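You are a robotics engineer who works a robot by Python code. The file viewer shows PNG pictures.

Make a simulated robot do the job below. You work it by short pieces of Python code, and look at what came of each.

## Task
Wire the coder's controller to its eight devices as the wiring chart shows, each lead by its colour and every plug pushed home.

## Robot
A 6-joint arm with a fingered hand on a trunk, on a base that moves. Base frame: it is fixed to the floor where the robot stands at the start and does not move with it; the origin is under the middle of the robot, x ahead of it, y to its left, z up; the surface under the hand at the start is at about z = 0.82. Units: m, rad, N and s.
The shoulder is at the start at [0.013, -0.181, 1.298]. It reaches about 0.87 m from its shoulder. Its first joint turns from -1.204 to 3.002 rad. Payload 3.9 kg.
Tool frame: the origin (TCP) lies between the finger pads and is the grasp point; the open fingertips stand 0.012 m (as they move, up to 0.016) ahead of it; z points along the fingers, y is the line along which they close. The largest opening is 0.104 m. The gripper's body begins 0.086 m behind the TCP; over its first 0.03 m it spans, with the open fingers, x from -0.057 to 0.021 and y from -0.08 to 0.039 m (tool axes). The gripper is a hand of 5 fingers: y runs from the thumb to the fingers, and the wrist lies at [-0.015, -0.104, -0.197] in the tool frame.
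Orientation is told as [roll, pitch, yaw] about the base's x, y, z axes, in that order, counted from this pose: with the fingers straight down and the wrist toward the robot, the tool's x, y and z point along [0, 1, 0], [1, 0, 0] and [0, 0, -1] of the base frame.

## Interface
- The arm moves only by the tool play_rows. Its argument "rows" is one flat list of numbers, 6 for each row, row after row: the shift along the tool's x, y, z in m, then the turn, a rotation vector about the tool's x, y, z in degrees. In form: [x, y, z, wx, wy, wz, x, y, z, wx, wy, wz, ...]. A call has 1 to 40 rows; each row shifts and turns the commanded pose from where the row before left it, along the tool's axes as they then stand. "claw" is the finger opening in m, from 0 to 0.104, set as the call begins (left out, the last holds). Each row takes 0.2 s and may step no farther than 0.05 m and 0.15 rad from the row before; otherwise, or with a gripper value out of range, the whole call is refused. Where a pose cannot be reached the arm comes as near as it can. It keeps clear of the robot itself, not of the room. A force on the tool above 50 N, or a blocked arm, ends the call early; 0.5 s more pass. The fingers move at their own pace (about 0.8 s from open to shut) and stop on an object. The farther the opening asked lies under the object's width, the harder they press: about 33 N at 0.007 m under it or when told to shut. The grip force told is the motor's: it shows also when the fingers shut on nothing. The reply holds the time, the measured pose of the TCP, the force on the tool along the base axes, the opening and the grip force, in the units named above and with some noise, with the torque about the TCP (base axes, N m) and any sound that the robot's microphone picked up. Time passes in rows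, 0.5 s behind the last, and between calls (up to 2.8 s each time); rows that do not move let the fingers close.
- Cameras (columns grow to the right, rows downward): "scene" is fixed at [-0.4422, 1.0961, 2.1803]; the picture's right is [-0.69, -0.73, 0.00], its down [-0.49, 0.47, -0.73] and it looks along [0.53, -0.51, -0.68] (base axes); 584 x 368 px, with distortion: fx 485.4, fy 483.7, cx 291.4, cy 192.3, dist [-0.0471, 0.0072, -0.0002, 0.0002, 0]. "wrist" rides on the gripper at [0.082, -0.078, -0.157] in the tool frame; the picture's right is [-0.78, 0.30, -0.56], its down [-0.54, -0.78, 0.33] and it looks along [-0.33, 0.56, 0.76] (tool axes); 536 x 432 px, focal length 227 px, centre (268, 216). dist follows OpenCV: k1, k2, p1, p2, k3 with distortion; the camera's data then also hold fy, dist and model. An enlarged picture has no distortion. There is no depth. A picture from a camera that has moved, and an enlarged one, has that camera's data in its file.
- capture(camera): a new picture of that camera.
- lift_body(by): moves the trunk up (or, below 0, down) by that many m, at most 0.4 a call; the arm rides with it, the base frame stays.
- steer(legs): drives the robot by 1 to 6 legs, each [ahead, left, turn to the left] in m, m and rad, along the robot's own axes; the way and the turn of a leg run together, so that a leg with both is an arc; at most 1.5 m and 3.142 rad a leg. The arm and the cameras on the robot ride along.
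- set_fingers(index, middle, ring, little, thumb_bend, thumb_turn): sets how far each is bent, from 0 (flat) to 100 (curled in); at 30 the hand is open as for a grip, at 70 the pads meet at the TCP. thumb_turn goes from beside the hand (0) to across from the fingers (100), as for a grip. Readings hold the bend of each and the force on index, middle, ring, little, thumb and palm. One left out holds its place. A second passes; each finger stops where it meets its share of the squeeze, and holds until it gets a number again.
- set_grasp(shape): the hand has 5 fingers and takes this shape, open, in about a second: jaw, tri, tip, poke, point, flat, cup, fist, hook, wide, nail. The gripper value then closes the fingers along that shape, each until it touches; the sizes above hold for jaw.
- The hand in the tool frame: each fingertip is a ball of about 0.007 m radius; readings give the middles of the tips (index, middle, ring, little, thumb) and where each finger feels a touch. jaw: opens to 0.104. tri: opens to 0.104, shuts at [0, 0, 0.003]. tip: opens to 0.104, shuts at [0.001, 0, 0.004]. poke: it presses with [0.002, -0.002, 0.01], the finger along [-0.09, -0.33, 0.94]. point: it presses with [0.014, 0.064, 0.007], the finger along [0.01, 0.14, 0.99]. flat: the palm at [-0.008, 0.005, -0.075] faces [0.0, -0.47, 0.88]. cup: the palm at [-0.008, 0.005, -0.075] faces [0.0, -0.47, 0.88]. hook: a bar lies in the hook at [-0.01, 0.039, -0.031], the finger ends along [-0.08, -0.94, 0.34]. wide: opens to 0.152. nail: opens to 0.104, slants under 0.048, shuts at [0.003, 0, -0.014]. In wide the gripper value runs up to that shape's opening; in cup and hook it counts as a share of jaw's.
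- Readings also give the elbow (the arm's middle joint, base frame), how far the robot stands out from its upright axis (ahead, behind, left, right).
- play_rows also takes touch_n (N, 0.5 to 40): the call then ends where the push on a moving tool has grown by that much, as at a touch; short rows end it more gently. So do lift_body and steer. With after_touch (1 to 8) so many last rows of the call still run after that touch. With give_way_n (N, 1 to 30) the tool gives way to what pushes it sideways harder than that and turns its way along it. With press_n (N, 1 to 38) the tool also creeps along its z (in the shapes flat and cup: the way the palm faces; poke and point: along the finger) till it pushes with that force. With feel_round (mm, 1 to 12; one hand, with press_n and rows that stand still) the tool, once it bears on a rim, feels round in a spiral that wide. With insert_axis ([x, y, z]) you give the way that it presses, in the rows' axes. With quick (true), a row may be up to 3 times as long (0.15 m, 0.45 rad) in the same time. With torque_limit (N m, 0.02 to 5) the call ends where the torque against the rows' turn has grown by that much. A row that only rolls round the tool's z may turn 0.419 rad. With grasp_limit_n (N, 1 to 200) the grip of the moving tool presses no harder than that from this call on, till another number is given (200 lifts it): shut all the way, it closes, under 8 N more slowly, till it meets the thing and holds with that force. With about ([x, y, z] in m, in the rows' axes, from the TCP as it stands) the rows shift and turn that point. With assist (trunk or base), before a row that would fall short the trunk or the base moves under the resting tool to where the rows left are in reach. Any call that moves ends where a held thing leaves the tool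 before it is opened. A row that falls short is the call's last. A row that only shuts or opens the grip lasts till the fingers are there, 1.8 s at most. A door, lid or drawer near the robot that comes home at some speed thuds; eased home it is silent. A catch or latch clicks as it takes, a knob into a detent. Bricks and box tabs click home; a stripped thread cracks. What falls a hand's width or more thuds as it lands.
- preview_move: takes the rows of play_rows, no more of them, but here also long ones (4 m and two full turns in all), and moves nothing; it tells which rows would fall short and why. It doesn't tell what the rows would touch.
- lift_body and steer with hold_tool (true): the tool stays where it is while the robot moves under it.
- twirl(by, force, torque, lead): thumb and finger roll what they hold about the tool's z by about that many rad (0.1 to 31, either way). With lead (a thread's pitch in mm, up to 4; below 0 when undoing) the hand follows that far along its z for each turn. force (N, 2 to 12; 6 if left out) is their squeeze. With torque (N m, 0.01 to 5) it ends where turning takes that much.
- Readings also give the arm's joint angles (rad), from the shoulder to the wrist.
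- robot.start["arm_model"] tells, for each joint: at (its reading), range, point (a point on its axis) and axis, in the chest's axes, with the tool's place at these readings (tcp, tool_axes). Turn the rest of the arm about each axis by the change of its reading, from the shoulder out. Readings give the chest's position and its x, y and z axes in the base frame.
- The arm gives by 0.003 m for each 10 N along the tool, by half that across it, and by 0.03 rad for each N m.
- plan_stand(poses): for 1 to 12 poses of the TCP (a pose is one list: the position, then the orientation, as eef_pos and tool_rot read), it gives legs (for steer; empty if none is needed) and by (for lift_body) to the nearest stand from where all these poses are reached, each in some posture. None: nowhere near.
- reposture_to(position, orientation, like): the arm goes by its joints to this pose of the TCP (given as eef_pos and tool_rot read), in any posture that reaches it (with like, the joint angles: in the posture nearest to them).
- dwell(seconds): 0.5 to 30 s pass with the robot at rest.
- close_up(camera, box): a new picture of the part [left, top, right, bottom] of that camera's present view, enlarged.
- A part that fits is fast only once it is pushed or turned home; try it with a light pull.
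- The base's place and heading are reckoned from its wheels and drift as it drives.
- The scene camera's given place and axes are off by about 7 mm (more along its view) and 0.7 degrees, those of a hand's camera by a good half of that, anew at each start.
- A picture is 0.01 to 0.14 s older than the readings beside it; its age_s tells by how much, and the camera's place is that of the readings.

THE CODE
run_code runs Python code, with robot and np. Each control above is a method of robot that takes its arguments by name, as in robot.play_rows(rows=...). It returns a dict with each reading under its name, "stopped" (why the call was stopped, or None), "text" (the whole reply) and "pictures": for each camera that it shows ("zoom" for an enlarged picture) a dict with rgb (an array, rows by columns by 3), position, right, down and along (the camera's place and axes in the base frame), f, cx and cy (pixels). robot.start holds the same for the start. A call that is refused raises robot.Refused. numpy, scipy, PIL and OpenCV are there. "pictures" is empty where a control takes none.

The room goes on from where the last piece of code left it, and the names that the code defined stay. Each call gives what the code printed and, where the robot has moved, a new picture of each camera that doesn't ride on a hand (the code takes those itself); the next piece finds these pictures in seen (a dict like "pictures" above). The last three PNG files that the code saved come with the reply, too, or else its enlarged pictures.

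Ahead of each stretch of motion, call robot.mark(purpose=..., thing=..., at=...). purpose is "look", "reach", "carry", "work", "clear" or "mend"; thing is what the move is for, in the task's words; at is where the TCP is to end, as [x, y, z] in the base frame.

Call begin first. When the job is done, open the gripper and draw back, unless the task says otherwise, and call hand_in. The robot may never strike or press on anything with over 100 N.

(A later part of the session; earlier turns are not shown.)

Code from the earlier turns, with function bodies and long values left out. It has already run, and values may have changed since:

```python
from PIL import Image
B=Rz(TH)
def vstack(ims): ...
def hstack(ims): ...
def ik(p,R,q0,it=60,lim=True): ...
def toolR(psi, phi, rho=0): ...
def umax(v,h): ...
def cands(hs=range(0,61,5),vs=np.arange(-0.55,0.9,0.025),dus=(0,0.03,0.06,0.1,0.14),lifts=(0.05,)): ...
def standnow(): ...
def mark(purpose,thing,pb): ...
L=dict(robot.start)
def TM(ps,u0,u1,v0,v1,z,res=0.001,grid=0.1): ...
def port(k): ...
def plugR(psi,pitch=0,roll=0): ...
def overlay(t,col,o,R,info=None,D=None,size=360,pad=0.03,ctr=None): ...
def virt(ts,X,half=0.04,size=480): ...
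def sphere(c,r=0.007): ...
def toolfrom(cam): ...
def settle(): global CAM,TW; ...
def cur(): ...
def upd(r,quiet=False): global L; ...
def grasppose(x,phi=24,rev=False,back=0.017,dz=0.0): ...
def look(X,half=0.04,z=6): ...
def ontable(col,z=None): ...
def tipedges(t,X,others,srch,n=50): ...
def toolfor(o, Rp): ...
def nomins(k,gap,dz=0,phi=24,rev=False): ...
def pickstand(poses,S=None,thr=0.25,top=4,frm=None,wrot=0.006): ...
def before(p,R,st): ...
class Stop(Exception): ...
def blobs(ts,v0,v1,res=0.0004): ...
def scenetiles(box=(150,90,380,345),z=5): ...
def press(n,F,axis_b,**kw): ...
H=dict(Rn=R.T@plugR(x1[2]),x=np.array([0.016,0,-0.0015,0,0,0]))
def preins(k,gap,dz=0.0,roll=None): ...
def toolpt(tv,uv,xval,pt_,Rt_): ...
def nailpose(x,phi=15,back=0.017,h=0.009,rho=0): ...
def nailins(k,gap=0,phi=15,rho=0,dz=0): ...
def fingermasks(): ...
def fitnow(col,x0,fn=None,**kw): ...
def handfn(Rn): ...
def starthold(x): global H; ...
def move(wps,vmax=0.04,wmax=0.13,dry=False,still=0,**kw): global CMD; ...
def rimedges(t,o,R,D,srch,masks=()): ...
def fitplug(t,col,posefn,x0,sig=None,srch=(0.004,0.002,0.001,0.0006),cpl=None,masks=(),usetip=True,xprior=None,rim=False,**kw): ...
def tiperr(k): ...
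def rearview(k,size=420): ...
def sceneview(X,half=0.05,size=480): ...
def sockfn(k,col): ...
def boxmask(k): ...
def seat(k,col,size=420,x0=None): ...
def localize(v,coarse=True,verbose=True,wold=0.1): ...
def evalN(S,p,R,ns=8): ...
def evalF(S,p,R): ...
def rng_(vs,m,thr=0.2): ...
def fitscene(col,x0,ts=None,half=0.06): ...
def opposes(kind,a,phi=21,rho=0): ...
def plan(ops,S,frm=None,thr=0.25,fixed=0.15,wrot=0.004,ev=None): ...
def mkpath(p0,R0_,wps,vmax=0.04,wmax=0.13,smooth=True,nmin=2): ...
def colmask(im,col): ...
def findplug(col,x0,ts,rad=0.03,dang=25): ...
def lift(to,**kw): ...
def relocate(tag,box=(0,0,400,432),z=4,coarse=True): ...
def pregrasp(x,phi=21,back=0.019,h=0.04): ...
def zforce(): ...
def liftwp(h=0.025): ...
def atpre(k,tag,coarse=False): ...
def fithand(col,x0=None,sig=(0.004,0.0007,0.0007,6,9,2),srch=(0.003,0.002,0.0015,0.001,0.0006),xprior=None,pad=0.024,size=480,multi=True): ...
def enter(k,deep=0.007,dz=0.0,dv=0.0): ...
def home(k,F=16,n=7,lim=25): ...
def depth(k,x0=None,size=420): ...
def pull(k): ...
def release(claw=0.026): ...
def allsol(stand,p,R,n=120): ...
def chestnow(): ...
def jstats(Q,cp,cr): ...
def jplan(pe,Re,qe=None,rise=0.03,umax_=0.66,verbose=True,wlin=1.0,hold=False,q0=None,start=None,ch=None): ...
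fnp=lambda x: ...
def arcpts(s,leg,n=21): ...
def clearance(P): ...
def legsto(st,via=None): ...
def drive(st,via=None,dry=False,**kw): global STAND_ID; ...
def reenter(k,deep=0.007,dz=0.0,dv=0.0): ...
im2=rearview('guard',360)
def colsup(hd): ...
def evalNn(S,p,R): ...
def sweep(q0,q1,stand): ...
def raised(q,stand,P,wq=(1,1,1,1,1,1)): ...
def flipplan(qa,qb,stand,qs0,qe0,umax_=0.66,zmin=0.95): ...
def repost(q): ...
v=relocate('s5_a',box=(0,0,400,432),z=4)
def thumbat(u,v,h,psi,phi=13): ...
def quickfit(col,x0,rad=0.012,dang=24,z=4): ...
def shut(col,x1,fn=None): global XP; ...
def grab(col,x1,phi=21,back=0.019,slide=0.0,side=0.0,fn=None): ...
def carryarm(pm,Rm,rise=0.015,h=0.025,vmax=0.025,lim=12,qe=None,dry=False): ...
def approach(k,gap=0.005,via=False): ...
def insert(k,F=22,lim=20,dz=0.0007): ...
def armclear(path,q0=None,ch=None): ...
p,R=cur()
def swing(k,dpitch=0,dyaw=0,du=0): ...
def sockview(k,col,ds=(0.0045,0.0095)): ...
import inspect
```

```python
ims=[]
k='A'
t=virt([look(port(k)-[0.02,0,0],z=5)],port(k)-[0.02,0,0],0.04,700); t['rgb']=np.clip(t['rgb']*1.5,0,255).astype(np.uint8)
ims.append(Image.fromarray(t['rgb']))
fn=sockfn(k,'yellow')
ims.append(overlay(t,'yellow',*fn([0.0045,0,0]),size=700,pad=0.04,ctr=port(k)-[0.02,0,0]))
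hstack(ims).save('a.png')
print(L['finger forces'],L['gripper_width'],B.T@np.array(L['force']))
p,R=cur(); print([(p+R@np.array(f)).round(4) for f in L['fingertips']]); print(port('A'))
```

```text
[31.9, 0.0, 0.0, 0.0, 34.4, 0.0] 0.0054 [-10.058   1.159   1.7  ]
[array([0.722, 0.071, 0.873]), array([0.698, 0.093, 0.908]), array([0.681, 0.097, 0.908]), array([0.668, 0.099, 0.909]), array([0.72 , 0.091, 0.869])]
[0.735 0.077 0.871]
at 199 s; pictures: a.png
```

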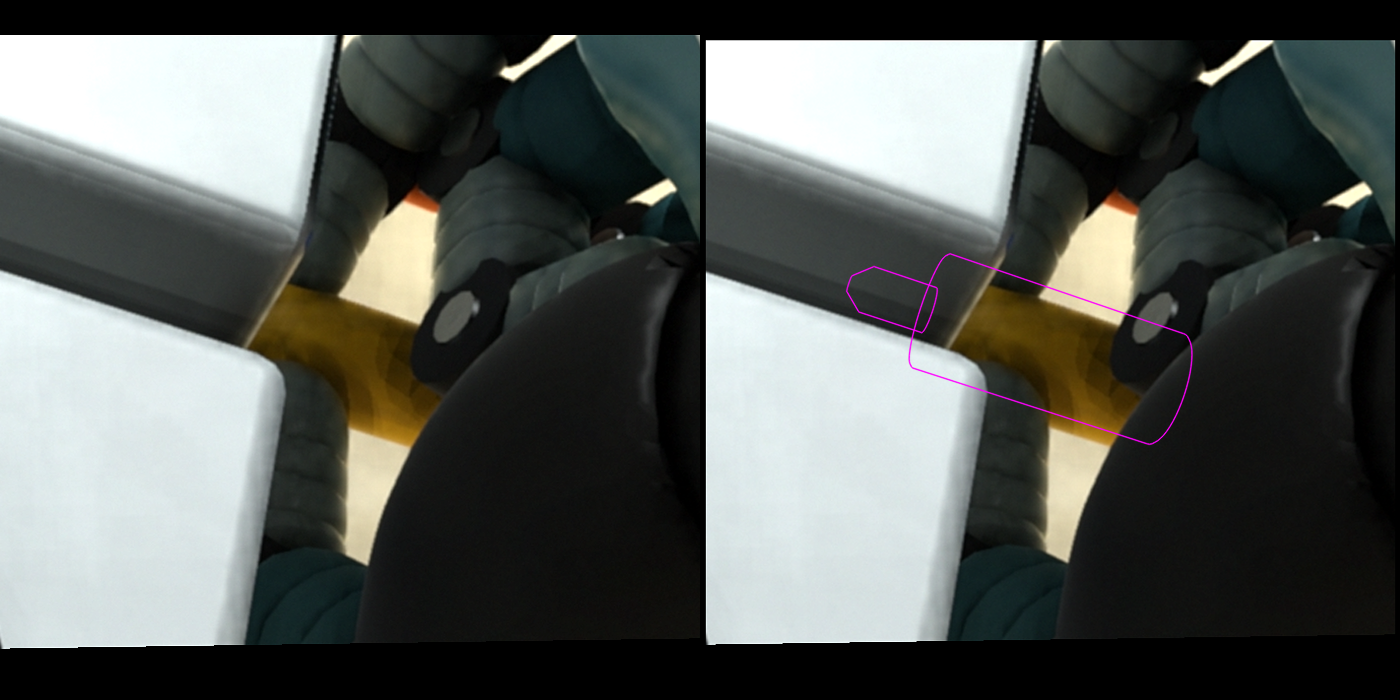

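```python
ok,e=home('A',22,6,lim=33); print(ok)
t=virt([look(port(k)-[0.02,0,0],z=5)],port(k)-[0.02,0,0],0.04,700); t['rgb']=np.clip(t['rgb']*1.5,0,255).astype(np.uint8)
hstack([Image.fromarray(t['rgb']),overlay(t,'yellow',*fn([0.0095,0,0]),size=700,pad=0.04,ctr=port(k)-[0.02,0,0])]).save('a.png')
p,R=cur(); print([(p+R@np.array(f)).round(4) for f in L['fingertips']]); print(L['text'] if 'text' in L else '')
```

```text
t 200.0 stop None tcp [726.8  74.9 855.9] rd-cam [ 0.7 -2.5  1.7] F [-21.2   1.5   5.5] w 0.0058 g 33.6 ff 33.5 34.0
    ['mean force: [-17.34, -6.0, 3.94]', 'touch: [[0.0027, 0.0054, -0.0127], -, -, -, [-0.0001, -0.007, -0.0139]]']
tip - socket mm [19.6  1.1  2.5] yaw,pitch,roll [  0.6   8.6 -14.8]
False
[array([0.725, 0.069, 0.873]), array([0.701, 0.092, 0.907]), array([0.683, 0.097, 0.907]), array([0.67 , 0.099, 0.908]), array([0.722, 0.09 , 0.867])]
time_s: 200.0
eef_pos: [0.6495, 0.3403, 0.8576]
tool_rot: [0.333, -0.243, -1.254]
force: [-20.1, -7.0, 5.5]
mean force: [-17.34, -6.0, 3.94]
ft_torque: [0.07, -0.21, 0.0]
gripper_width: 0.0058
grasp_force: 33.6
shape: nail
bend: [75.0, 100.0, 100.0, 100.0, 50.0, 100.0]
finger forces: [33.5, 0.0, 0.0, 0.0, 34.0, 0.0]
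fingertips: [[0.0035, 0.0102, -0.0143], [-0.0086, -0.0023, -0.0591], [-0.0251, -0.005, -0.0658], [-0.037, -0.0056, -0.0714], [-0.0009, -0.0115, -0.0157]]
touch: [[0.0027, 0.0054, -0.0127], -, -, -, [-0.0001, -0.007, -0.0139]]
joint angles: [-0.298, 1.11, 0.0, 0.977, -2.552, 1.66, -0.443]
elbow: [0.4582, 0.223, 1.1982]
joints allow a turn about the tool's z of: [2.443, -1.396]
trunk travel left (down, up): [-0.45, 0.007]
robot x, y, heading: [-0.0102, 0.1196, 1.805]
stands out: [0.284, 0.318, 0.294, 0.706]
chest position: [-0.0029, 0.0877, 1.3467]
chest axes: [[-0.2334, 0.9724, 0.0008], [-0.9724, -0.2334, 0.0002], [0.0004, -0.0007, 1.0]]
at 200 s; pictures: scene, a.png
```

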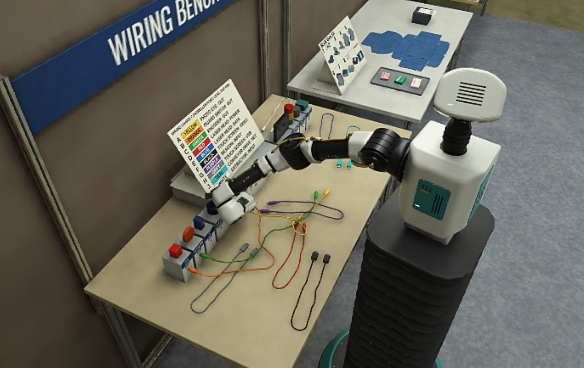

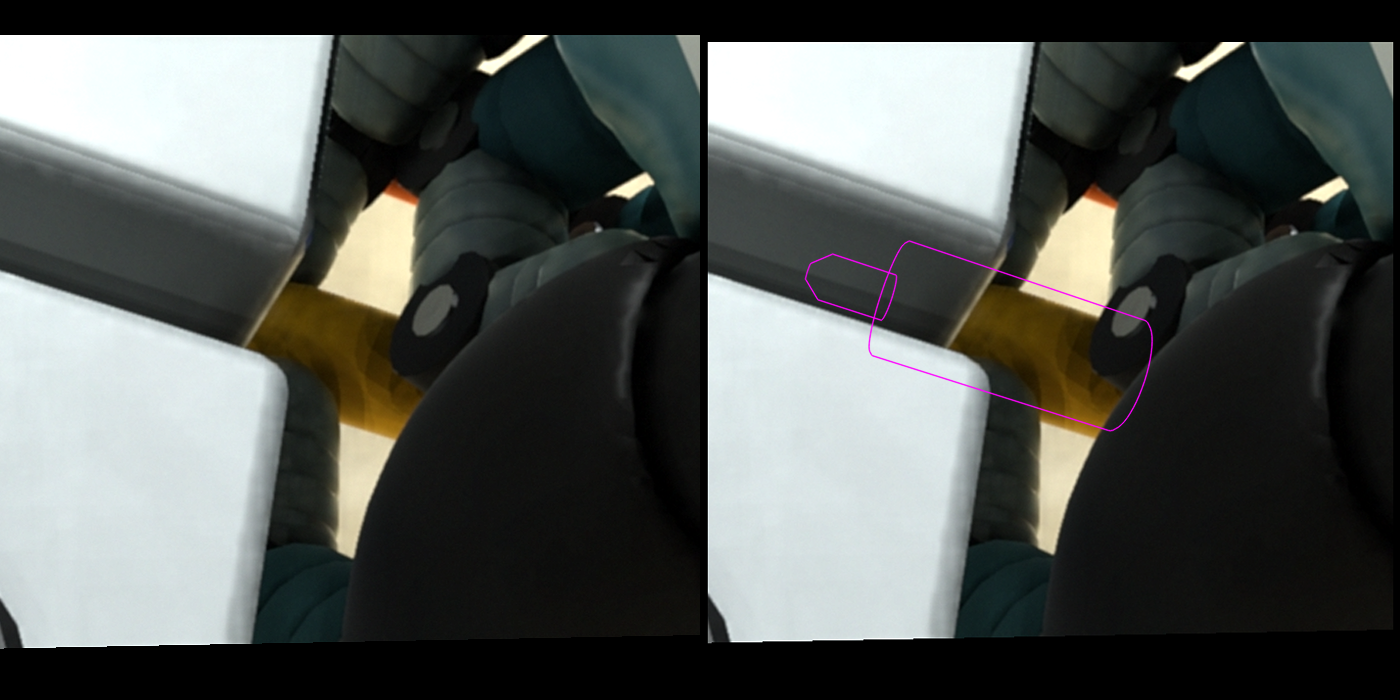

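```python
SN=scenetiles()
im=sceneview(port('A')-[0.02,0,0],0.05,600)
im=im if isinstance(im,Image.Image) else Image.fromarray(im['rgb'])
mark('work','yellow lead plug in socket A (light pull)',cur()[0]-[0.004,0,0])
print(pull('A'))
t=virt([look(port(k)-[0.02,0,0],z=5)],port(k)-[0.02,0,0],0.04,600); t['rgb']=np.clip(t['rgb']*1.5,0,255).astype(np.uint8)
hstack([im,Image.fromarray(t['rgb'])]).save('a.png')
```

```text
t 201.3 stop None tcp [723.3  75.3 856.8] rd-cam [ 1.2 -2.2  1.1] F [ 8.   1.6 -1.1] w 0.0045 g 32.2 ff 31.6 34.2
    ['mean force: [-1.95, 0.12, 1.8]', 'touch: [[0.003, 0.0061, -0.0119], -, -, -, [0.0038, -0.0084, -0.0129]]']
tip - socket mm [16.   1.8  3.4] yaw,pitch,roll [  1.    8.8 -14.9]
(np.float64(7.970919430032945), array([0.016, 0.002, 0.003]))
at 201 s; pictures: scene, a.png
```

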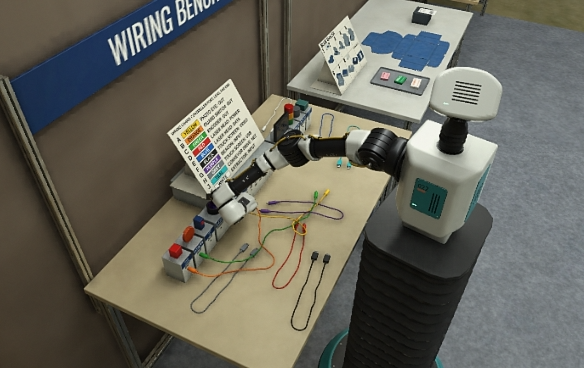

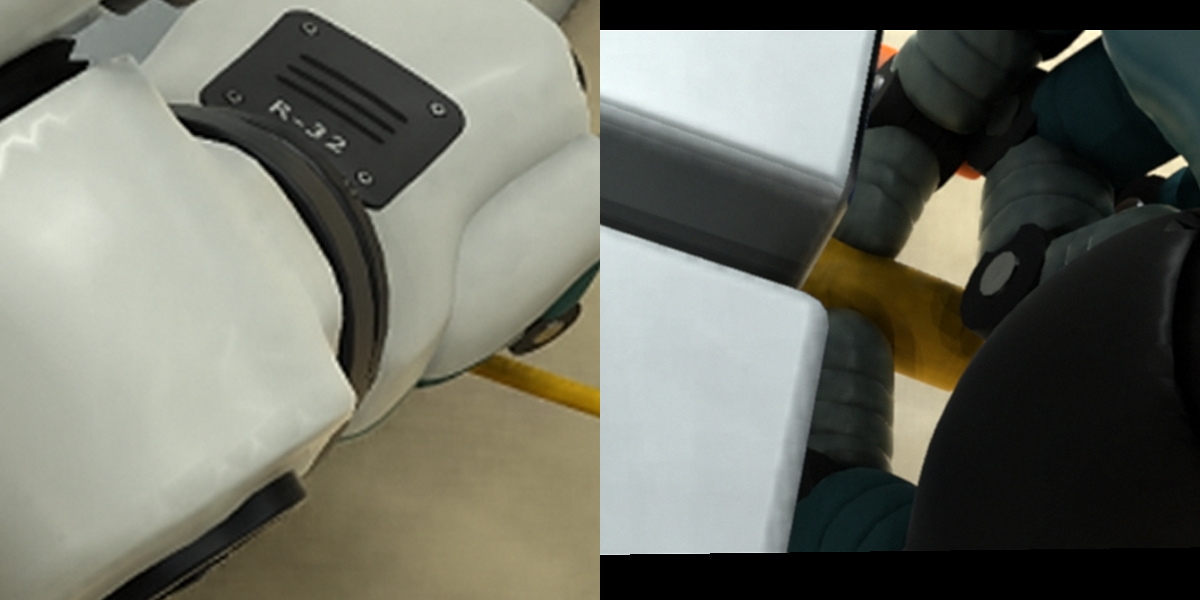

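```python
mark('clear','yellow lead plug in socket A',cur()[0])
release()
seat('A','yellow',size=600).save('a.png')
```

```text
t 203.7 stop None tcp [723.6  75.  857.4] rd-cam [ 1.  -2.6  1.3] F [0.2 0.  2.2] w 0.0269 g 0.0 ff 1.7 0.1
    ['mean force: [0.3, 0.38, 0.55]', 'touch: [[-0.0013, 0.035, -0.013], -, -, -, -]']
A depth mm, yaw, pitch [-9.2  0.2  6.9] 17 0.08
at 204 s; pictures: scene, a.png
```

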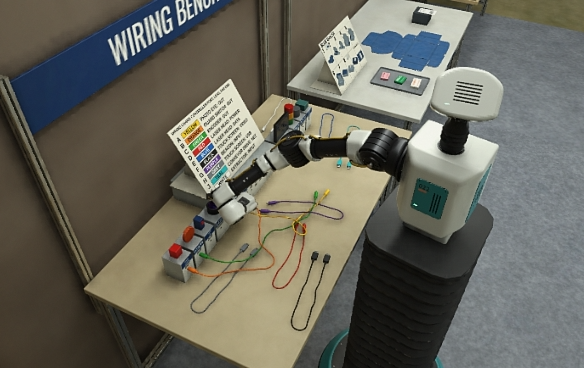

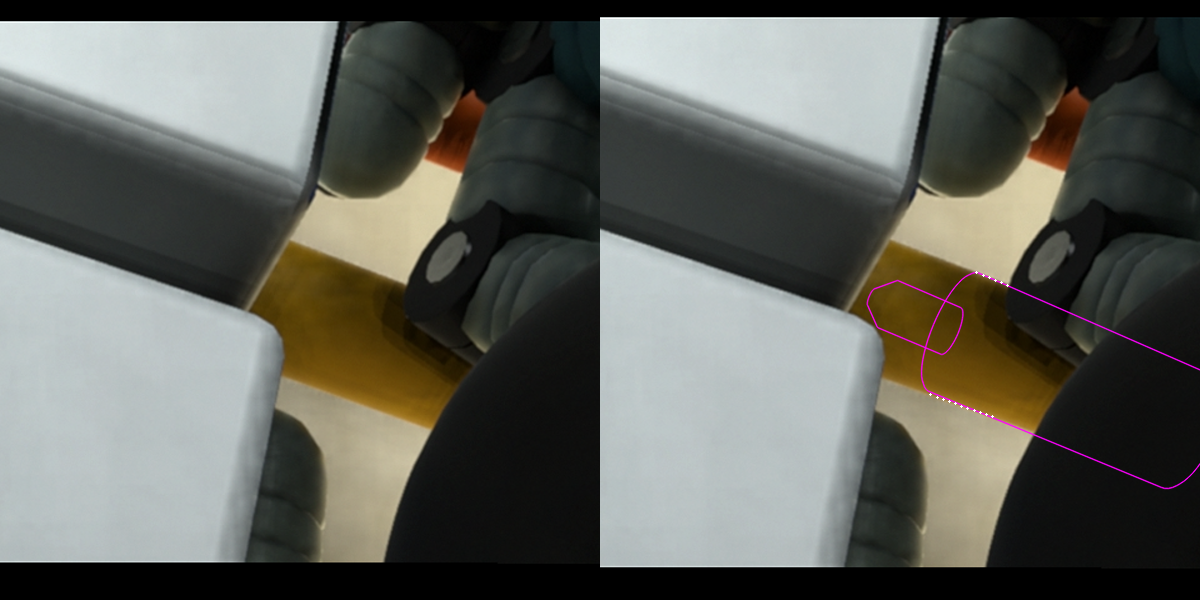

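```python
p,R=cur()
pe=p+[-0.085,0.01,0.065]; Re=toolR(10,20,0)
wp=[(p+[-0.006,0,0.03],R,0.015),(pe,Re)]
move(wp,dry=True)
mark('clear','yellow lead plug in socket A',pe)
move(wp)
v=relocate('afterA',box=(0,0,400,432),z=4,coarse=False)
im=seat('A','yellow',size=450); im2=seat('B','orange',size=450)
vstack([im,im2]).save('a.png')
Image.fromarray(v['base']['rgb']).resize((1072,864)).save('b.png')
```

```text
path n 7 margin 0.30 err 0.0981 elbow z 1.203 maxdq 0.32 qend [-0.85  1.44  1.77 -2.14  1.41  0.16]
would fall short: row 5, 6, 7 (row 5: the arm can't take that pose from this posture; short by 0.024 m and 0.105 rad; no clear posture reaches the last pose from here; it does with the base -0.141 m ahead and 0.141 to the left; it does with the tool turned by [0.279, -0.436, 0.0] rad about the base axes; with assist the robot looks for a place from which the rows are in reach)
NOT MOVED 0.30079801632487035 0.09806642774507009 1.2029577427654898 would fall short: row 5, 6, 7 (row 5: the arm can't take that pose from this posture; short by 0.024 m and 0.105 rad; no clear posture reaches the last pose from here; it does with the base -0.141 m ahead and 0.141 to the left; it does with the tool turned by [0.279, -0.436, 0.0] rad about the base axes; with assist the robot looks for a place from which the rows are in reach)
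fingertips at the last pose, as now bent (base frame): [[0.57, 0.294, 0.934], [0.538, 0.302, 0.963], [0.522, 0.295, 0.965], [0.51, 0.288, 0.968], [0.547, 0.328, 0.936]]
Traceback (most recent call last):
  File "code117", line 6, in <module>
    move(wp)
    ~~~~^^^^
  File "code51", line 10, in move
    print('NOT MOVED',mg,we,ez,pv['text']); raise Stop('path')
                                            ^^^^^^^^^^^^^^^^^^
Stop: path
at 204 s; pictures: scene
```

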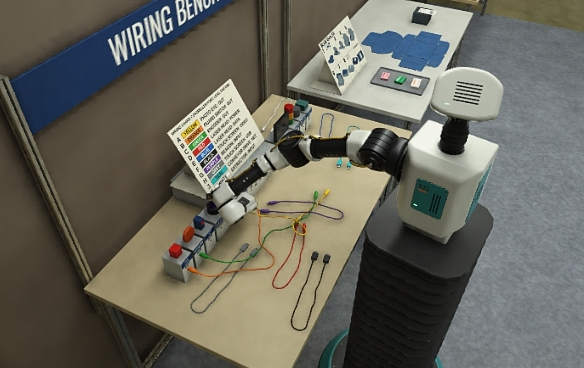

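```python
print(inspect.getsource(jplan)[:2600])
print(standnow())
Pb=np.array([0.677,0.020,20]); 
S=cands(hs=range(60,106,5),vs=np.arange(-0.5,0.4,0.02),dus=(0,0.03,0.06))
st=plan([opposes('pick',Pb)],S,ev=evalF)
for s in [standnow(),st[0]]:
    print(s,[evalF([s],*pp)[0] for pp in opposes('pick',Pb)])
pg,Rg=pregrasp(Pb,h=0.07); print(pg); pb_,Rb_=before(pg,Rg,st[0]); print(pb_,evalF([standnow()],pb_,Rb_)[:2])
Image.fromarray(seen['scene']['rgb']).save('a.png')
```

```text
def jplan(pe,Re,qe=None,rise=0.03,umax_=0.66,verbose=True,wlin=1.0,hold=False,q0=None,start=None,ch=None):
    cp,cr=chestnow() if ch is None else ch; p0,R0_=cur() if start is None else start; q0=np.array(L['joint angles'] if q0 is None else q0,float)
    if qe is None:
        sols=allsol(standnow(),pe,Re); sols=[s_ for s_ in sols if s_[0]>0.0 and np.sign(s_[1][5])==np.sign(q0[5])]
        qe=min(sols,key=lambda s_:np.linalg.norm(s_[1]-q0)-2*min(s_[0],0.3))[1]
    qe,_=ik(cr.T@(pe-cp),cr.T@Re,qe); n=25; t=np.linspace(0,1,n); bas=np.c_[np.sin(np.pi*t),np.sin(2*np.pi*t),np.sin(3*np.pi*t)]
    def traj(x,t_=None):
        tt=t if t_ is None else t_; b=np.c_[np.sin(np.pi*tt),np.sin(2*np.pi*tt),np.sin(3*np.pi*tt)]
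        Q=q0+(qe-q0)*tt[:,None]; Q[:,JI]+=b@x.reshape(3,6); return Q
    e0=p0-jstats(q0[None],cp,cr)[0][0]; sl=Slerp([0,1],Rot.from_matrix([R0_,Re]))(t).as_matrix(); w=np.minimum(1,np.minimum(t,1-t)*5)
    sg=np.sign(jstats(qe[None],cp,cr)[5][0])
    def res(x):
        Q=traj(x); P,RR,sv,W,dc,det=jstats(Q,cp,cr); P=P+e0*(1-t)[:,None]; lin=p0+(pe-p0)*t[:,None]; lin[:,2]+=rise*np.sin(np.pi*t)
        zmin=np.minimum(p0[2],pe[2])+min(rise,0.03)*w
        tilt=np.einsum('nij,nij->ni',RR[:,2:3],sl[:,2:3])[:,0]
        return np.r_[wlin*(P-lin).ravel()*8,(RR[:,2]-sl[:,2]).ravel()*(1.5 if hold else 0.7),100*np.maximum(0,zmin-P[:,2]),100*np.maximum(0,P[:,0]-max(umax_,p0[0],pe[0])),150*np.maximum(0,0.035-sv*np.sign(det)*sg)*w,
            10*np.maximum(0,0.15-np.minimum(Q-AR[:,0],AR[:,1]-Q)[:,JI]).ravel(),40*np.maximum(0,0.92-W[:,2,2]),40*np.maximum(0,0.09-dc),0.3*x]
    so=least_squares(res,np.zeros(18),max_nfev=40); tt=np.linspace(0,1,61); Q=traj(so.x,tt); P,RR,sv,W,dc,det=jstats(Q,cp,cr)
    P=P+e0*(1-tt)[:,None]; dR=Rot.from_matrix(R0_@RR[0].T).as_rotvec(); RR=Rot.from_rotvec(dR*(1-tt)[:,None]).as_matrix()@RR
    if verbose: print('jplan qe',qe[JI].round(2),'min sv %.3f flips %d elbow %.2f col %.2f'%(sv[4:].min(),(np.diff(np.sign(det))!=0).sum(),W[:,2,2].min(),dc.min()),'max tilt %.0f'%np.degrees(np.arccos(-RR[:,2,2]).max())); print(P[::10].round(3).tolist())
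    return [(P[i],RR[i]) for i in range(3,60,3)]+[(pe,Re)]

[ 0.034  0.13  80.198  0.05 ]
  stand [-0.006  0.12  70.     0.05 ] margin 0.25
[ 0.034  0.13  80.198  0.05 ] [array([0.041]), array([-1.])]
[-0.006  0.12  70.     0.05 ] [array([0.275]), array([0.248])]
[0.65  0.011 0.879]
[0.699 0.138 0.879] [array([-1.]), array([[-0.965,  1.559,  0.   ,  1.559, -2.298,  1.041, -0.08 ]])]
at 204 s; pictures: a.png
```

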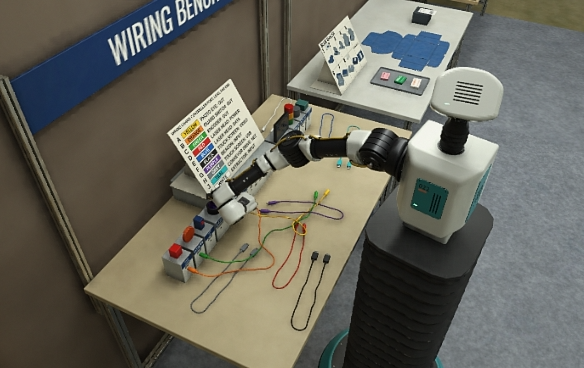

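```python
p,R=cur()
for du,dv,dz in ((-0.06,-0.03,0.05),(-0.07,-0.06,0.05),(-0.07,0.0,0.05),(-0.08,-0.07,0.04)):
    print(du,dv,dz,[(ps,ph,float(evalF([standnow()],p+[du,dv,dz],toolR(ps,ph))[0][0].round(2))) for ps in (-10,0,10,20) for ph in (15,21)])
for h,v,du in ((70,0.12,0),(70,0.05,0),(75,0.05,0),(80,0.0,0),(70,0,0),(80,-0.05,0),(75,-0.05,0),(85,-0.1,0),(85,-0.22,0)):
    s=np.array([umax(v,h)-du,v,h,0.05]); print(s.round(3),[float(evalF([s],*pp)[0][0].round(2)) for pp in opposes('pick',Pb)+[pregrasp(Pb,h=0.07)]])
SN=scenetiles(); TM(SN,0.28,0.78,-0.5,0.45,0.825,res=0.0008).save('a.png')
```

```text
-0.06 -0.03 0.05 [(-10, 15, -1.0), (-10, 21, -1.0), (0, 15, -1.0), (0, 21, -1.0), (10, 15, -1.0), (10, 21, -1.0), (20, 15, -1.0), (20, 21, -1.0)]
-0.07 -0.06 0.05 [(-10, 15, -1.0), (-10, 21, -1.0), (0, 15, -1.0), (0, 21, -1.0), (10, 15, -1.0), (10, 21, -1.0), (20, 15, -1.0), (20, 21, -1.0)]
-0.07 0.0 0.05 [(-10, 15, -1.0), (-10, 21, -1.0), (0, 15, -1.0), (0, 21, -1.0), (10, 15, -1.0), (10, 21, -1.0), (20, 15, -1.0), (20, 21, -1.0)]
-0.08 -0.07 0.04 [(-10, 15, -1.0), (-10, 21, -1.0), (0, 15, -1.0), (0, 21, -1.0), (10, 15, -1.0), (10, 21, -1.0), (20, 15, -1.0), (20, 21, -1.0)]
[ 0.054  0.12  70.     0.05 ] [0.24, 0.13, -1.0]
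[ 0.054  0.05  70.     0.05 ] [0.11, 0.27, 0.24]
[ 0.06  0.05 75.    0.05] [0.23, 0.29, -1.0]
[ 0.066  0.    80.     0.05 ] [0.25, 0.32, -1.0]
[ 0.054  0.    70.     0.05 ] [-1.0, 0.13, 0.24]
[ 0.066 -0.05  80.     0.05 ] [0.15, 0.31, 0.33]
[ 0.06 -0.05 75.    0.05] [0.01, 0.14, 0.25]
[ 0.072 -0.1   85.     0.05 ] [0.17, 0.33, 0.36]
[ 0.072 -0.22  85.     0.05 ] [-1.0, -1.0, -1.0]
at 204 s; pictures: a.png
```

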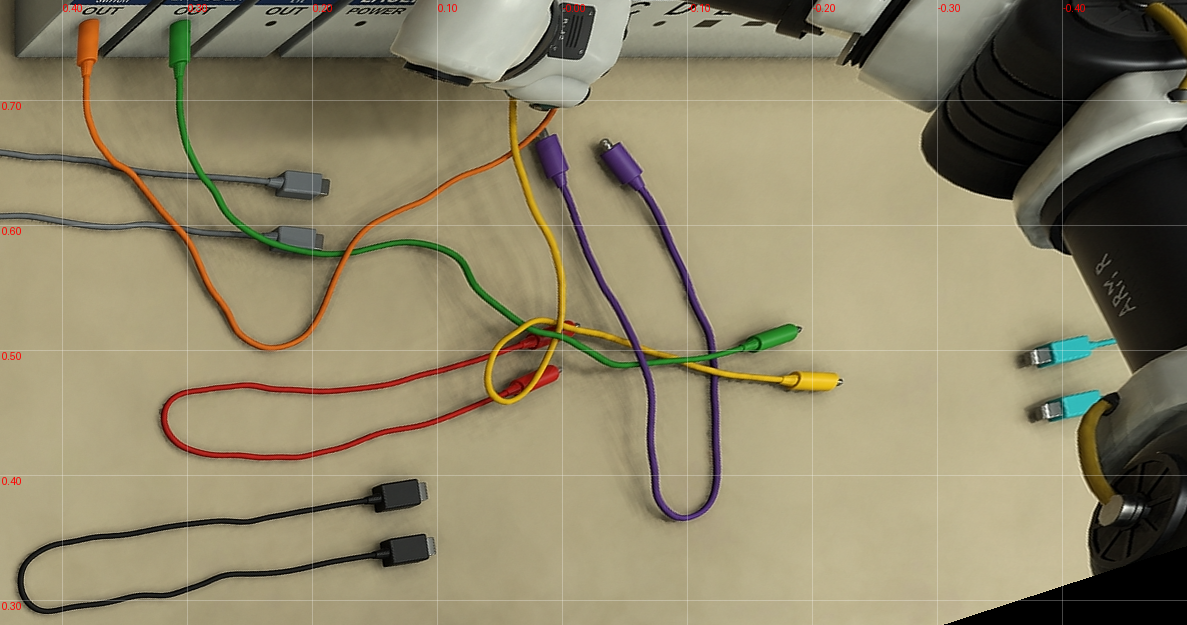

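```python
p,R=cur(); s0=standnow()
for st in ([0.066,-0.05,80,0.05],[0.072,-0.1,85,0.05],[0.04,-0.05,80,0.05],[0.03,0.0,75,0.05]):
    st=np.array(st)
    for h in (0.05,0.07):
        pg,Rg=pregrasp(Pb,h=h); pb_,Rb_=before(pg,Rg,st); print(st,h,pb_.round(3),evalF([s0],pb_,Rb_)[0].round(2))
for du,dv,dz in ((-0.006,0,0.03),(-0.03,0,0.035),(-0.05,0.0,0.035),(-0.05,0.05,0.035),(-0.05,0.1,0.035),(-0.07,0.15,0.035),(-0.05,0.1,0.05)):
    print(du,dv,dz,[(ps,ro,float(evalF([s0],p+[du,dv,dz],toolR(ps,19,ro))[0][0].round(2))) for ps in (-10,0,15) for ro in (-15,0)])
```

```text
[ 0.066 -0.05  80.     0.05 ] 0.05 [0.618 0.192 0.859] [0.33]
[ 0.066 -0.05  80.     0.05 ] 0.07 [0.618 0.192 0.879] [0.33]
[ 0.072 -0.1   85.     0.05 ] 0.05 [0.62  0.192 0.859] [0.35]
[ 0.072 -0.1   85.     0.05 ] 0.07 [0.62  0.192 0.879] [0.36]
[ 0.04 -0.05 80.    0.05] 0.05 [0.644 0.192 0.859] [0.36]
[ 0.04 -0.05 80.    0.05] 0.07 [0.644 0.192 0.879] [0.32]
[ 0.03  0.   75.    0.05] 0.05 [0.651 0.196 0.859] [0.34]
[ 0.03  0.   75.    0.05] 0.07 [0.651 0.196 0.879] [0.29]
-0.006 0 0.03 [(-10, -15, 0.27), (-10, 0, -0.15), (0, -15, 0.36), (0, 0, -1.0), (15, -15, 0.23), (15, 0, -1.0)]
-0.03 0 0.035 [(-10, -15, 0.26), (-10, 0, -1.0), (0, -15, 0.3), (0, 0, -1.0), (15, -15, 0.11), (15, 0, -1.0)]
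-0.05 0.0 0.035 [(-10, -15, 0.26), (-10, 0, -1.0), (0, -15, 0.27), (0, 0, -1.0), (15, -15, 0.08), (15, 0, -1.0)]
-0.05 0.05 0.035 [(-10, -15, 0.09), (-10, 0, 0.08), (0, -15, 0.17), (0, 0, -1.0), (15, -15, 0.33), (15, 0, -1.0)]
-0.05 0.1 0.035 [(-10, -15, -1.0), (-10, 0, 0.31), (0, -15, 0.04), (0, 0, 0.31), (15, -15, 0.16), (15, 0, 0.12)]
-0.07 0.15 0.035 [(-10, -15, -1.0), (-10, 0, 0.12), (0, -15, -1.0), (0, 0, 0.2), (15, -15, -1.0), (15, 0, 0.35)]
-0.05 0.1 0.05 [(-10, -15, -1.0), (-10, 0, 0.3), (0, -15, 0.02), (0, 0, 0.2), (15, -15, 0.16), (15, 0, -1.0)]
at 204 s; pictures: none, as the robot has not moved
```

```python
def moveq(first,pe,Re,rise=0.01,hold=False,qe=None,**kw):
    """straight waypoints 'first', then a joint-planned path to (pe,Re)"""
    cp,cr=chestnow(); q0=np.array(L['joint angles'],float)
    if first:
        p,R=cur()
        for pp,RR in mkpath(p,R,first,0.02,0.1): q0,_=ik(cr.T@(pp-cp),cr.T@RR,q0)
        wp=jplan(pe,Re,qe=qe,rise=rise,hold=hold,q0=q0,start=first[-1][:2])
    else: wp=jplan(pe,Re,qe=qe,rise=rise,hold=hold)
    return move(list(first)+wp,**kw)
stP=np.array([0.04,-0.05,80,0.05])
print([float(evalF([stP],*pp)[0][0].round(2)) for pp in opposes('pick',Pb)])
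pg,Rg=pregrasp(Pb,h=0.07); pe,Re=before(pg,Rg,stP)
p,R=cur()
moveq([(p+[-0.008,0,0.03],R,0.015)],pe,Re,rise=0.01,dry=True)
```

```text
[0.16, 0.32]
jplan qe [-0.57  1.29  1.62 -2.44  1.52 -0.17] min sv 0.046 flips 0 elbow 1.23 col 0.35 max tilt 24
[[0.716, 0.075, 0.887], [0.704, 0.095, 0.891], [0.692, 0.114, 0.893], [0.68, 0.134, 0.893], [0.668, 0.154, 0.892], [0.656, 0.173, 0.888], [0.644, 0.193, 0.879]]
path n 8 margin 0.32 err 0.0000 elbow z 1.204 maxdq 0.13 qend [-0.57  1.29  1.62 -2.44  1.52 -0.17]
every row is in reach
at 204 s; pictures: scene
```

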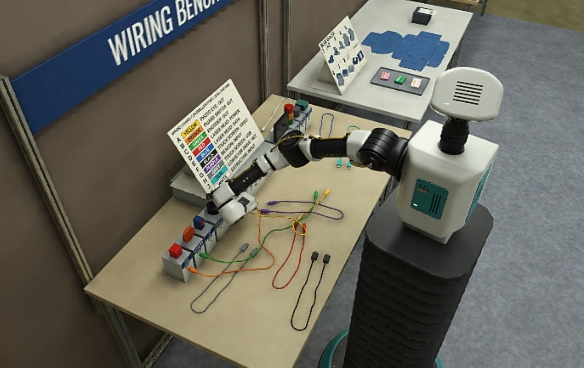

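```python
best=[]
for u in (0.02,0.04,0.06):
  for v in (-0.05,-0.03,-0.01,0.01):
    st=np.array([u,v,80,0.05]); best.append((min(float(evalF([st],*pp)[0][0]) for pp in opposes('pick',Pb)+[pregrasp(Pb,h=0.07)]),st))
best.sort(key=lambda a:-a[0]); print(best[:3]); stP=best[0][1]
pe,Re=before(pg,Rg,stP); print(pe)
mark('clear','yellow lead plug in socket A',pe)
moveq([(p+[-0.008,0,0.03],R,0.015)],pe,Re,rise=0.01)
v=relocate('afterA',box=(0,0,400,432),z=4,coarse=False)
im=seat('A','yellow',size=450); im2=seat('B','orange',size=450)
vstack([im,im2]).save('a.png')
Image.fromarray(v['base']['rgb']).resize((1072,864)).save('b.png')
```

```text
[(0.1982626120089095, array([ 0.06, -0.03, 80.  ,  0.05])), (0.1889754945268562, array([ 0.04, -0.03, 80.  ,  0.05])), (0.18816378471920622, array([ 0.02, -0.03, 80.  ,  0.05]))]
[0.624 0.172 0.879]
jplan qe [-0.71  1.37  1.7  -2.38  1.46 -0.04] min sv 0.039 flips 0 elbow 1.23 col 0.35 max tilt 24
[[0.716, 0.075, 0.887], [0.7, 0.092, 0.891], [0.685, 0.107, 0.893], [0.67, 0.124, 0.893], [0.654, 0.14, 0.892], [0.64, 0.156, 0.888], [0.624, 0.172, 0.879]]
t 206.0 stop None tcp [620.3 170.7 878.1] rd-cam [ 0.8 -1.6  1.8] F [ 0.4 -0.2  0.2] w 0.0256 g 0.0 ff 0.0 0.0
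    miss mm [-3.9 -1.7 -1.3] deg [-0.05  0.22 -0.05] margin 0.32
located; shift mm [ 0.6 -0.6] yaw -0.06 stand [ 0.035  0.13  80.137  0.05 ] resid dv,dz {'photo': (0.5, -0.3), 'power': (0.3, -0.2), 'data': (0.2, 0.0), 'C': (-0.2, 0.4), 'D': (-0.1, 0.5), 'E': (0.0, 0.6), 'F': (0.0, 0.7), 'G': (-0.1, 0.7), 'H': (-0.1, 0.9)}
A depth mm, yaw, pitch [ 9.1 -0.5  1.1] 98 0.17
B depth mm, yaw, pitch [ 9.6 -0.2  1.2] 100 0.13
at 206 s; pictures: scene, a.png, b.png
```

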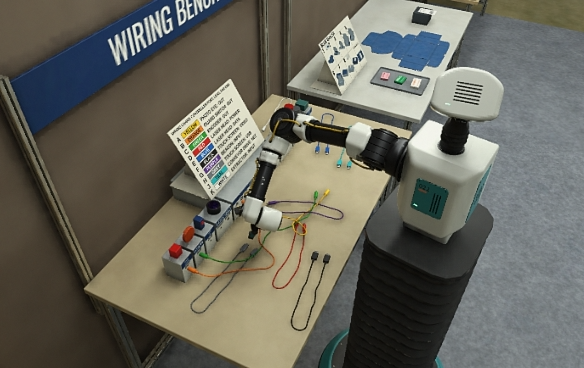

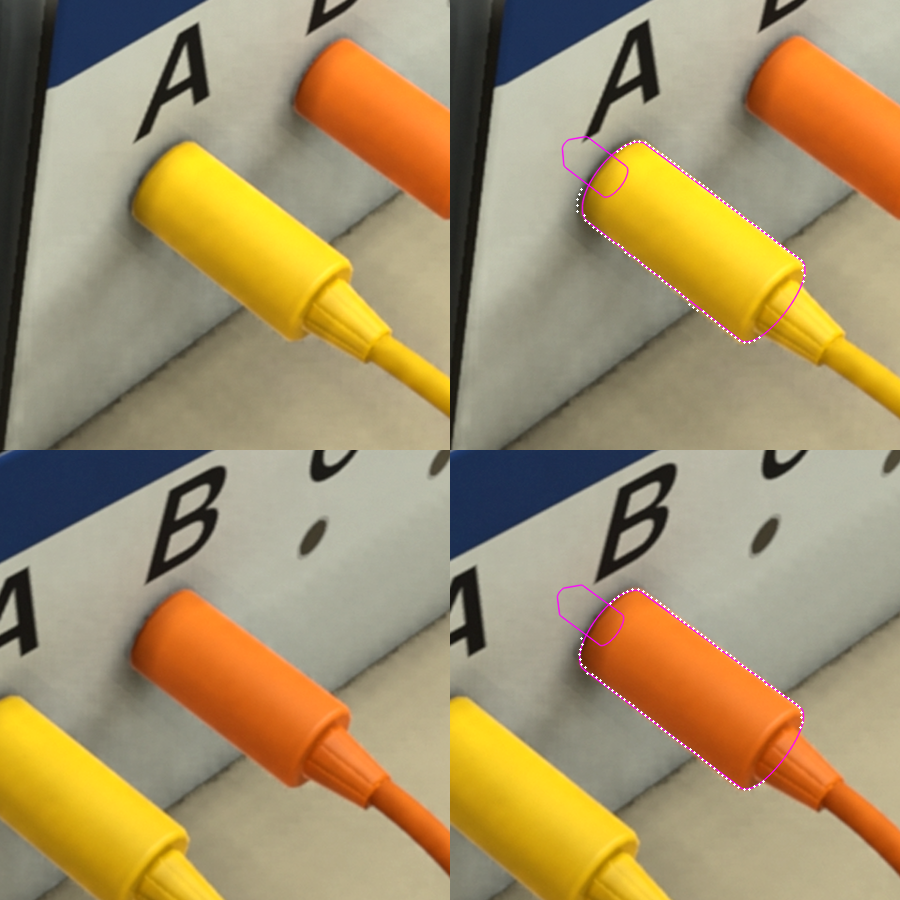

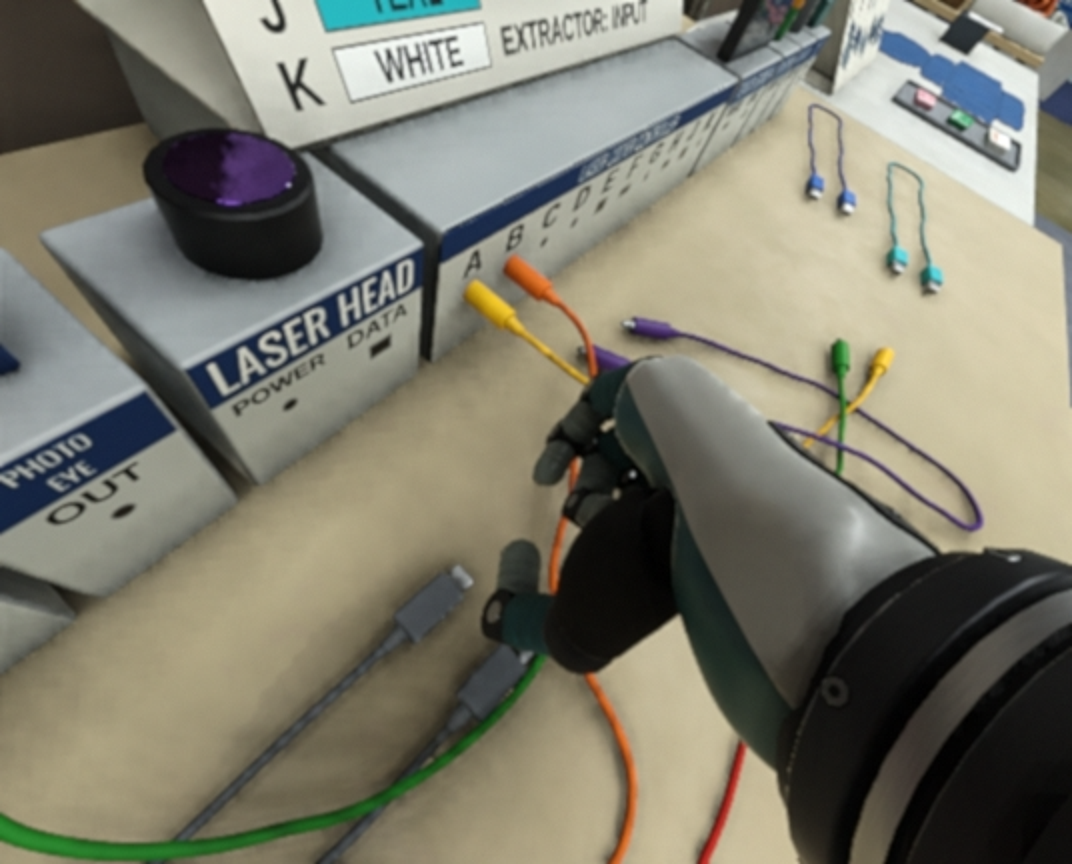

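```python
Pb,ts=quickfit('purple',Pb)
mark('reach','purple lead plug (to lift its strand off the green and yellow leads)',pg)
drive(stP)
v=relocate('pb',box=(0,0,400,432),z=4,coarse=True)
Pb,ts=quickfit('purple',Pb); Pb,im=fitnow('purple',Pb)
X=np.array([Pb[0]-0.02,Pb[1]+0.01,0.83]); t=virt([look(X,0.08,z=4)],X,0.08,700)
SN=scenetiles(); im2=sceneview(X,0.08,700); im2=im2 if isinstance(im2,Image.Image) else Image.fromarray(im2['rgb'])
hstack([Image.fromarray(t['rgb']),im2]).save('a.png'); im.save('b.png')
```

```text
coarse purple score 0.57 [670.5  14.5  20. ]
   drive clearance 0.031 tcp u 0.621..0.646 end [0.646 0.009 0.878]
t 208.2 stop None tcp [645.1   6.9 878.4] rd-cam [ 3.1 -1.3 -0.4] F [1.1 0.2 0.4] w 0.0256 g 0.2 ff 0.0 0.0
   stand [ 0.059 -0.033 79.622  0.05 ]
coarse score 8.3 of 12: yaw 0.0 du 1 dv 0
located; shift mm [ 0.3 -1.1] yaw 0.03 stand [ 0.061 -0.034 79.651  0.05 ] resid dv,dz {'C': (0.1, -0.1), 'D': (0.0, -0.0), 'E': (0.1, 0.1), 'F': (-0.0, 0.0), 'G': (-0.1, -0.0), 'H': (-0.2, -0.0), 'J': (-0.1, 0.1), 'K': (0.1, 0.2)}
coarse purple score 0.73 [669.5  17.5  20. ]
fit [667.4  16.6] [20.] n 73 rms 0.08
at 208 s; pictures: scene, a.png, b.png
```

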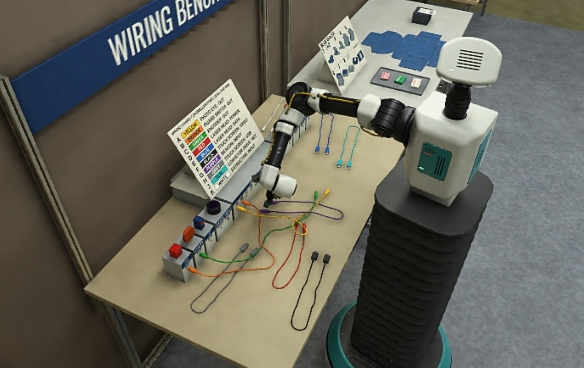

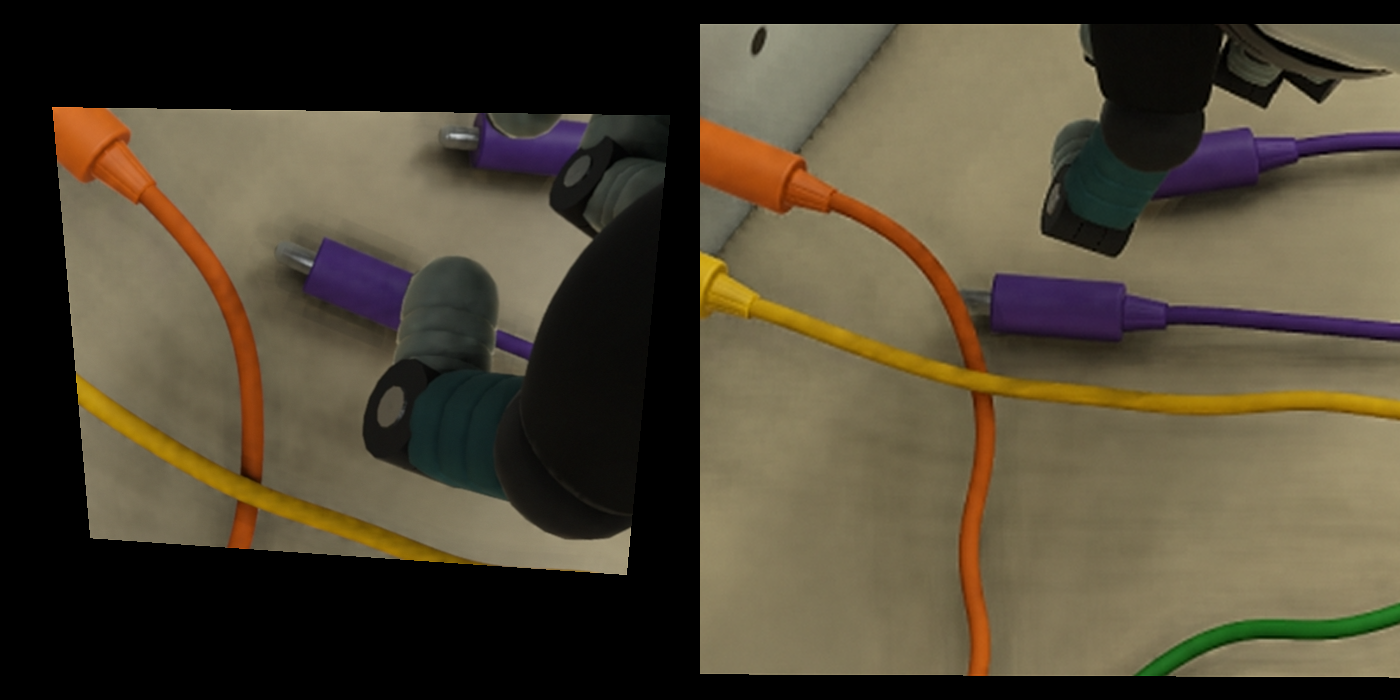

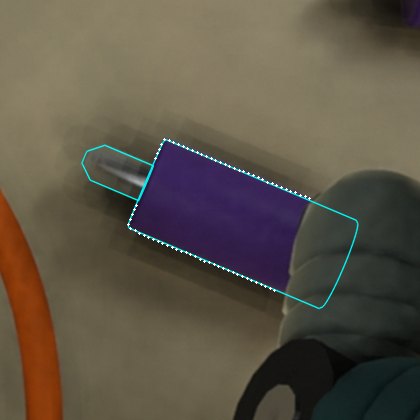

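```python
xs,ims=fitscene('purple',Pb); 
Pa,_=quickfit('purple',[0.659,-0.035,39]); print(Pa)
if np.hypot(*(xs[:2]-Pb[:2]))<0.004:
    mark('reach','purple lead plug',nailpose(Pb,21,0.019,0.0075)[0])
    grab('purple',Pb)
else: ims.save('a.png')
```

```text
purple [667.9  16.6] 21.5 100 0.17
coarse purple score 0.66 [659. -32.  45.]
[ 0.659 -0.032 45.   ]
t 210.7 stop None tcp [649.7  11.9 813.4] rd-cam [ 2.1 -2.7  0.1] F [-0.9 -0.4  1.7] w 0.0256 g 0.1 ff 0.0 1.3
    ['touch: [-, -, -, -, [-0.0018, -0.023, -0.0077]]']
    miss mm [-1.8  0.5  0.5] deg [ 0.12  0.24 -0.36] margin 0.16
   tips z [0.827 0.828] [0.0, 0.0, 0.1, 0.1, 1.3, 0.0]
fit [666.5  17.1] [19.3] n 95 rms 0.08
t 213.3 stop None tcp [649.6  11.7 813.1] rd-cam [ 2.1 -2.8  0.1] F [-0.1  1.   3.8] w 0.0083 g 4.3 ff 7.1 6.6
    ['mean force: [-0.34, -0.11, 3.57]', 'touch: [[0.0017, 0.0062, -0.0122], -, -, -, [0.0019, -0.0076, -0.0141]]']
start [19.2 -0.7 -0.3]
in hand: ahead,left,up mm [19.  -0.1 -1.1] yaw,pitch,roll [ 3.1  1.6 -0.1] n 57 rms 0.09 score 45
at 213 s; pictures: scene, a.png
```

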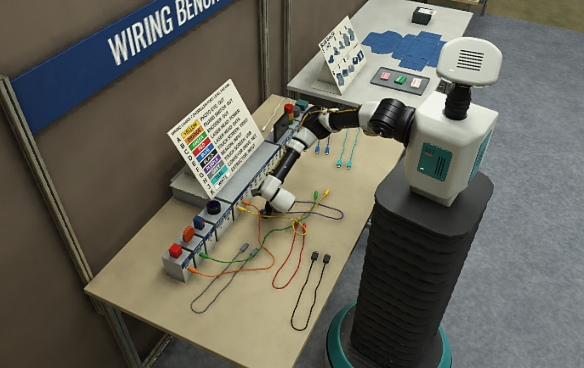

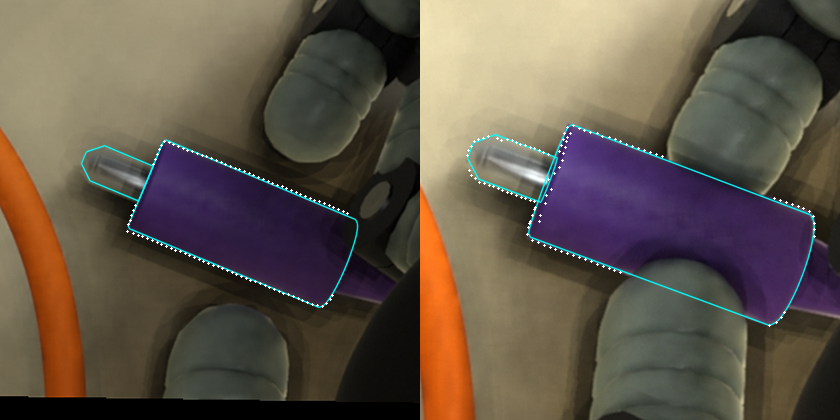

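```python
G2=np.array([0.52,-0.18,-70]); Y1=np.array([0.475,-0.22,-88])
G2=findplug('green',G2,SN); G2,i1=fitscene('green',G2); Y1=findplug('yellow',Y1,SN); Y1,i2=fitscene('yellow',Y1)
S=cands(hs=range(65,101,5),vs=np.arange(-0.5,0.1,0.02),dus=(0,0.03,0.06))
for sd in ([0.36,-0.33,-80],[0.37,-0.32,-60],[0.35,-0.30,-70]):
    print(sd); sts=plan([opposes('pick',np.array(sd)),opposes('pick',G2),opposes('ins','C',21,15),opposes('pick',Pa),opposes('ins','G',21,0)],S,ev=evalF)
TM(SN,0.28,0.78,-0.5,0.45,0.825,res=0.0008).save('a.png')
```

```text
coarse green score 0.91 [ 515. -183.  -71.]
green [ 513.6 -178.7] -71.4 98 0.12
coarse yellow score 0.88 [ 474. -216.  -92.]
yellow [ 474.3 -211.5] -91.6 95 0.3
[0.36, -0.33, -80]
  stand [ 0.066 -0.28  80.     0.05 ] margin 0.32
  stand [ 0.069 -0.28  95.     0.05 ] margin 0.32
  stand [ 0.069 -0.28  95.     0.05 ] margin 0.41
  stand [  0.058  -0.28  100.      0.05 ] margin 0.25
  stand [ 0.05 -0.28 90.    0.05] margin 0.36
[0.37, -0.32, -60]
  stand [ 0.08 -0.3  90.    0.05] margin 0.32
  stand [ 0.08 -0.3  90.    0.05] margin 0.26
  stand [  0.058  -0.28  100.      0.05 ] margin 0.33
  stand [  0.058  -0.28  100.      0.05 ] margin 0.25
  stand [ 0.05 -0.28 90.    0.05] margin 0.36
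[0.35, -0.3, -70]
  stand [ 0.08 -0.28 90.    0.05] margin 0.28
  stand [ 0.08 -0.28 90.    0.05] margin 0.31
  stand [  0.058  -0.28  100.      0.05 ] margin 0.33
  stand [  0.058  -0.28  100.      0.05 ] margin 0.25
  stand [ 0.05 -0.28 90.    0.05] margin 0.36
at 213 s; pictures: a.png
```

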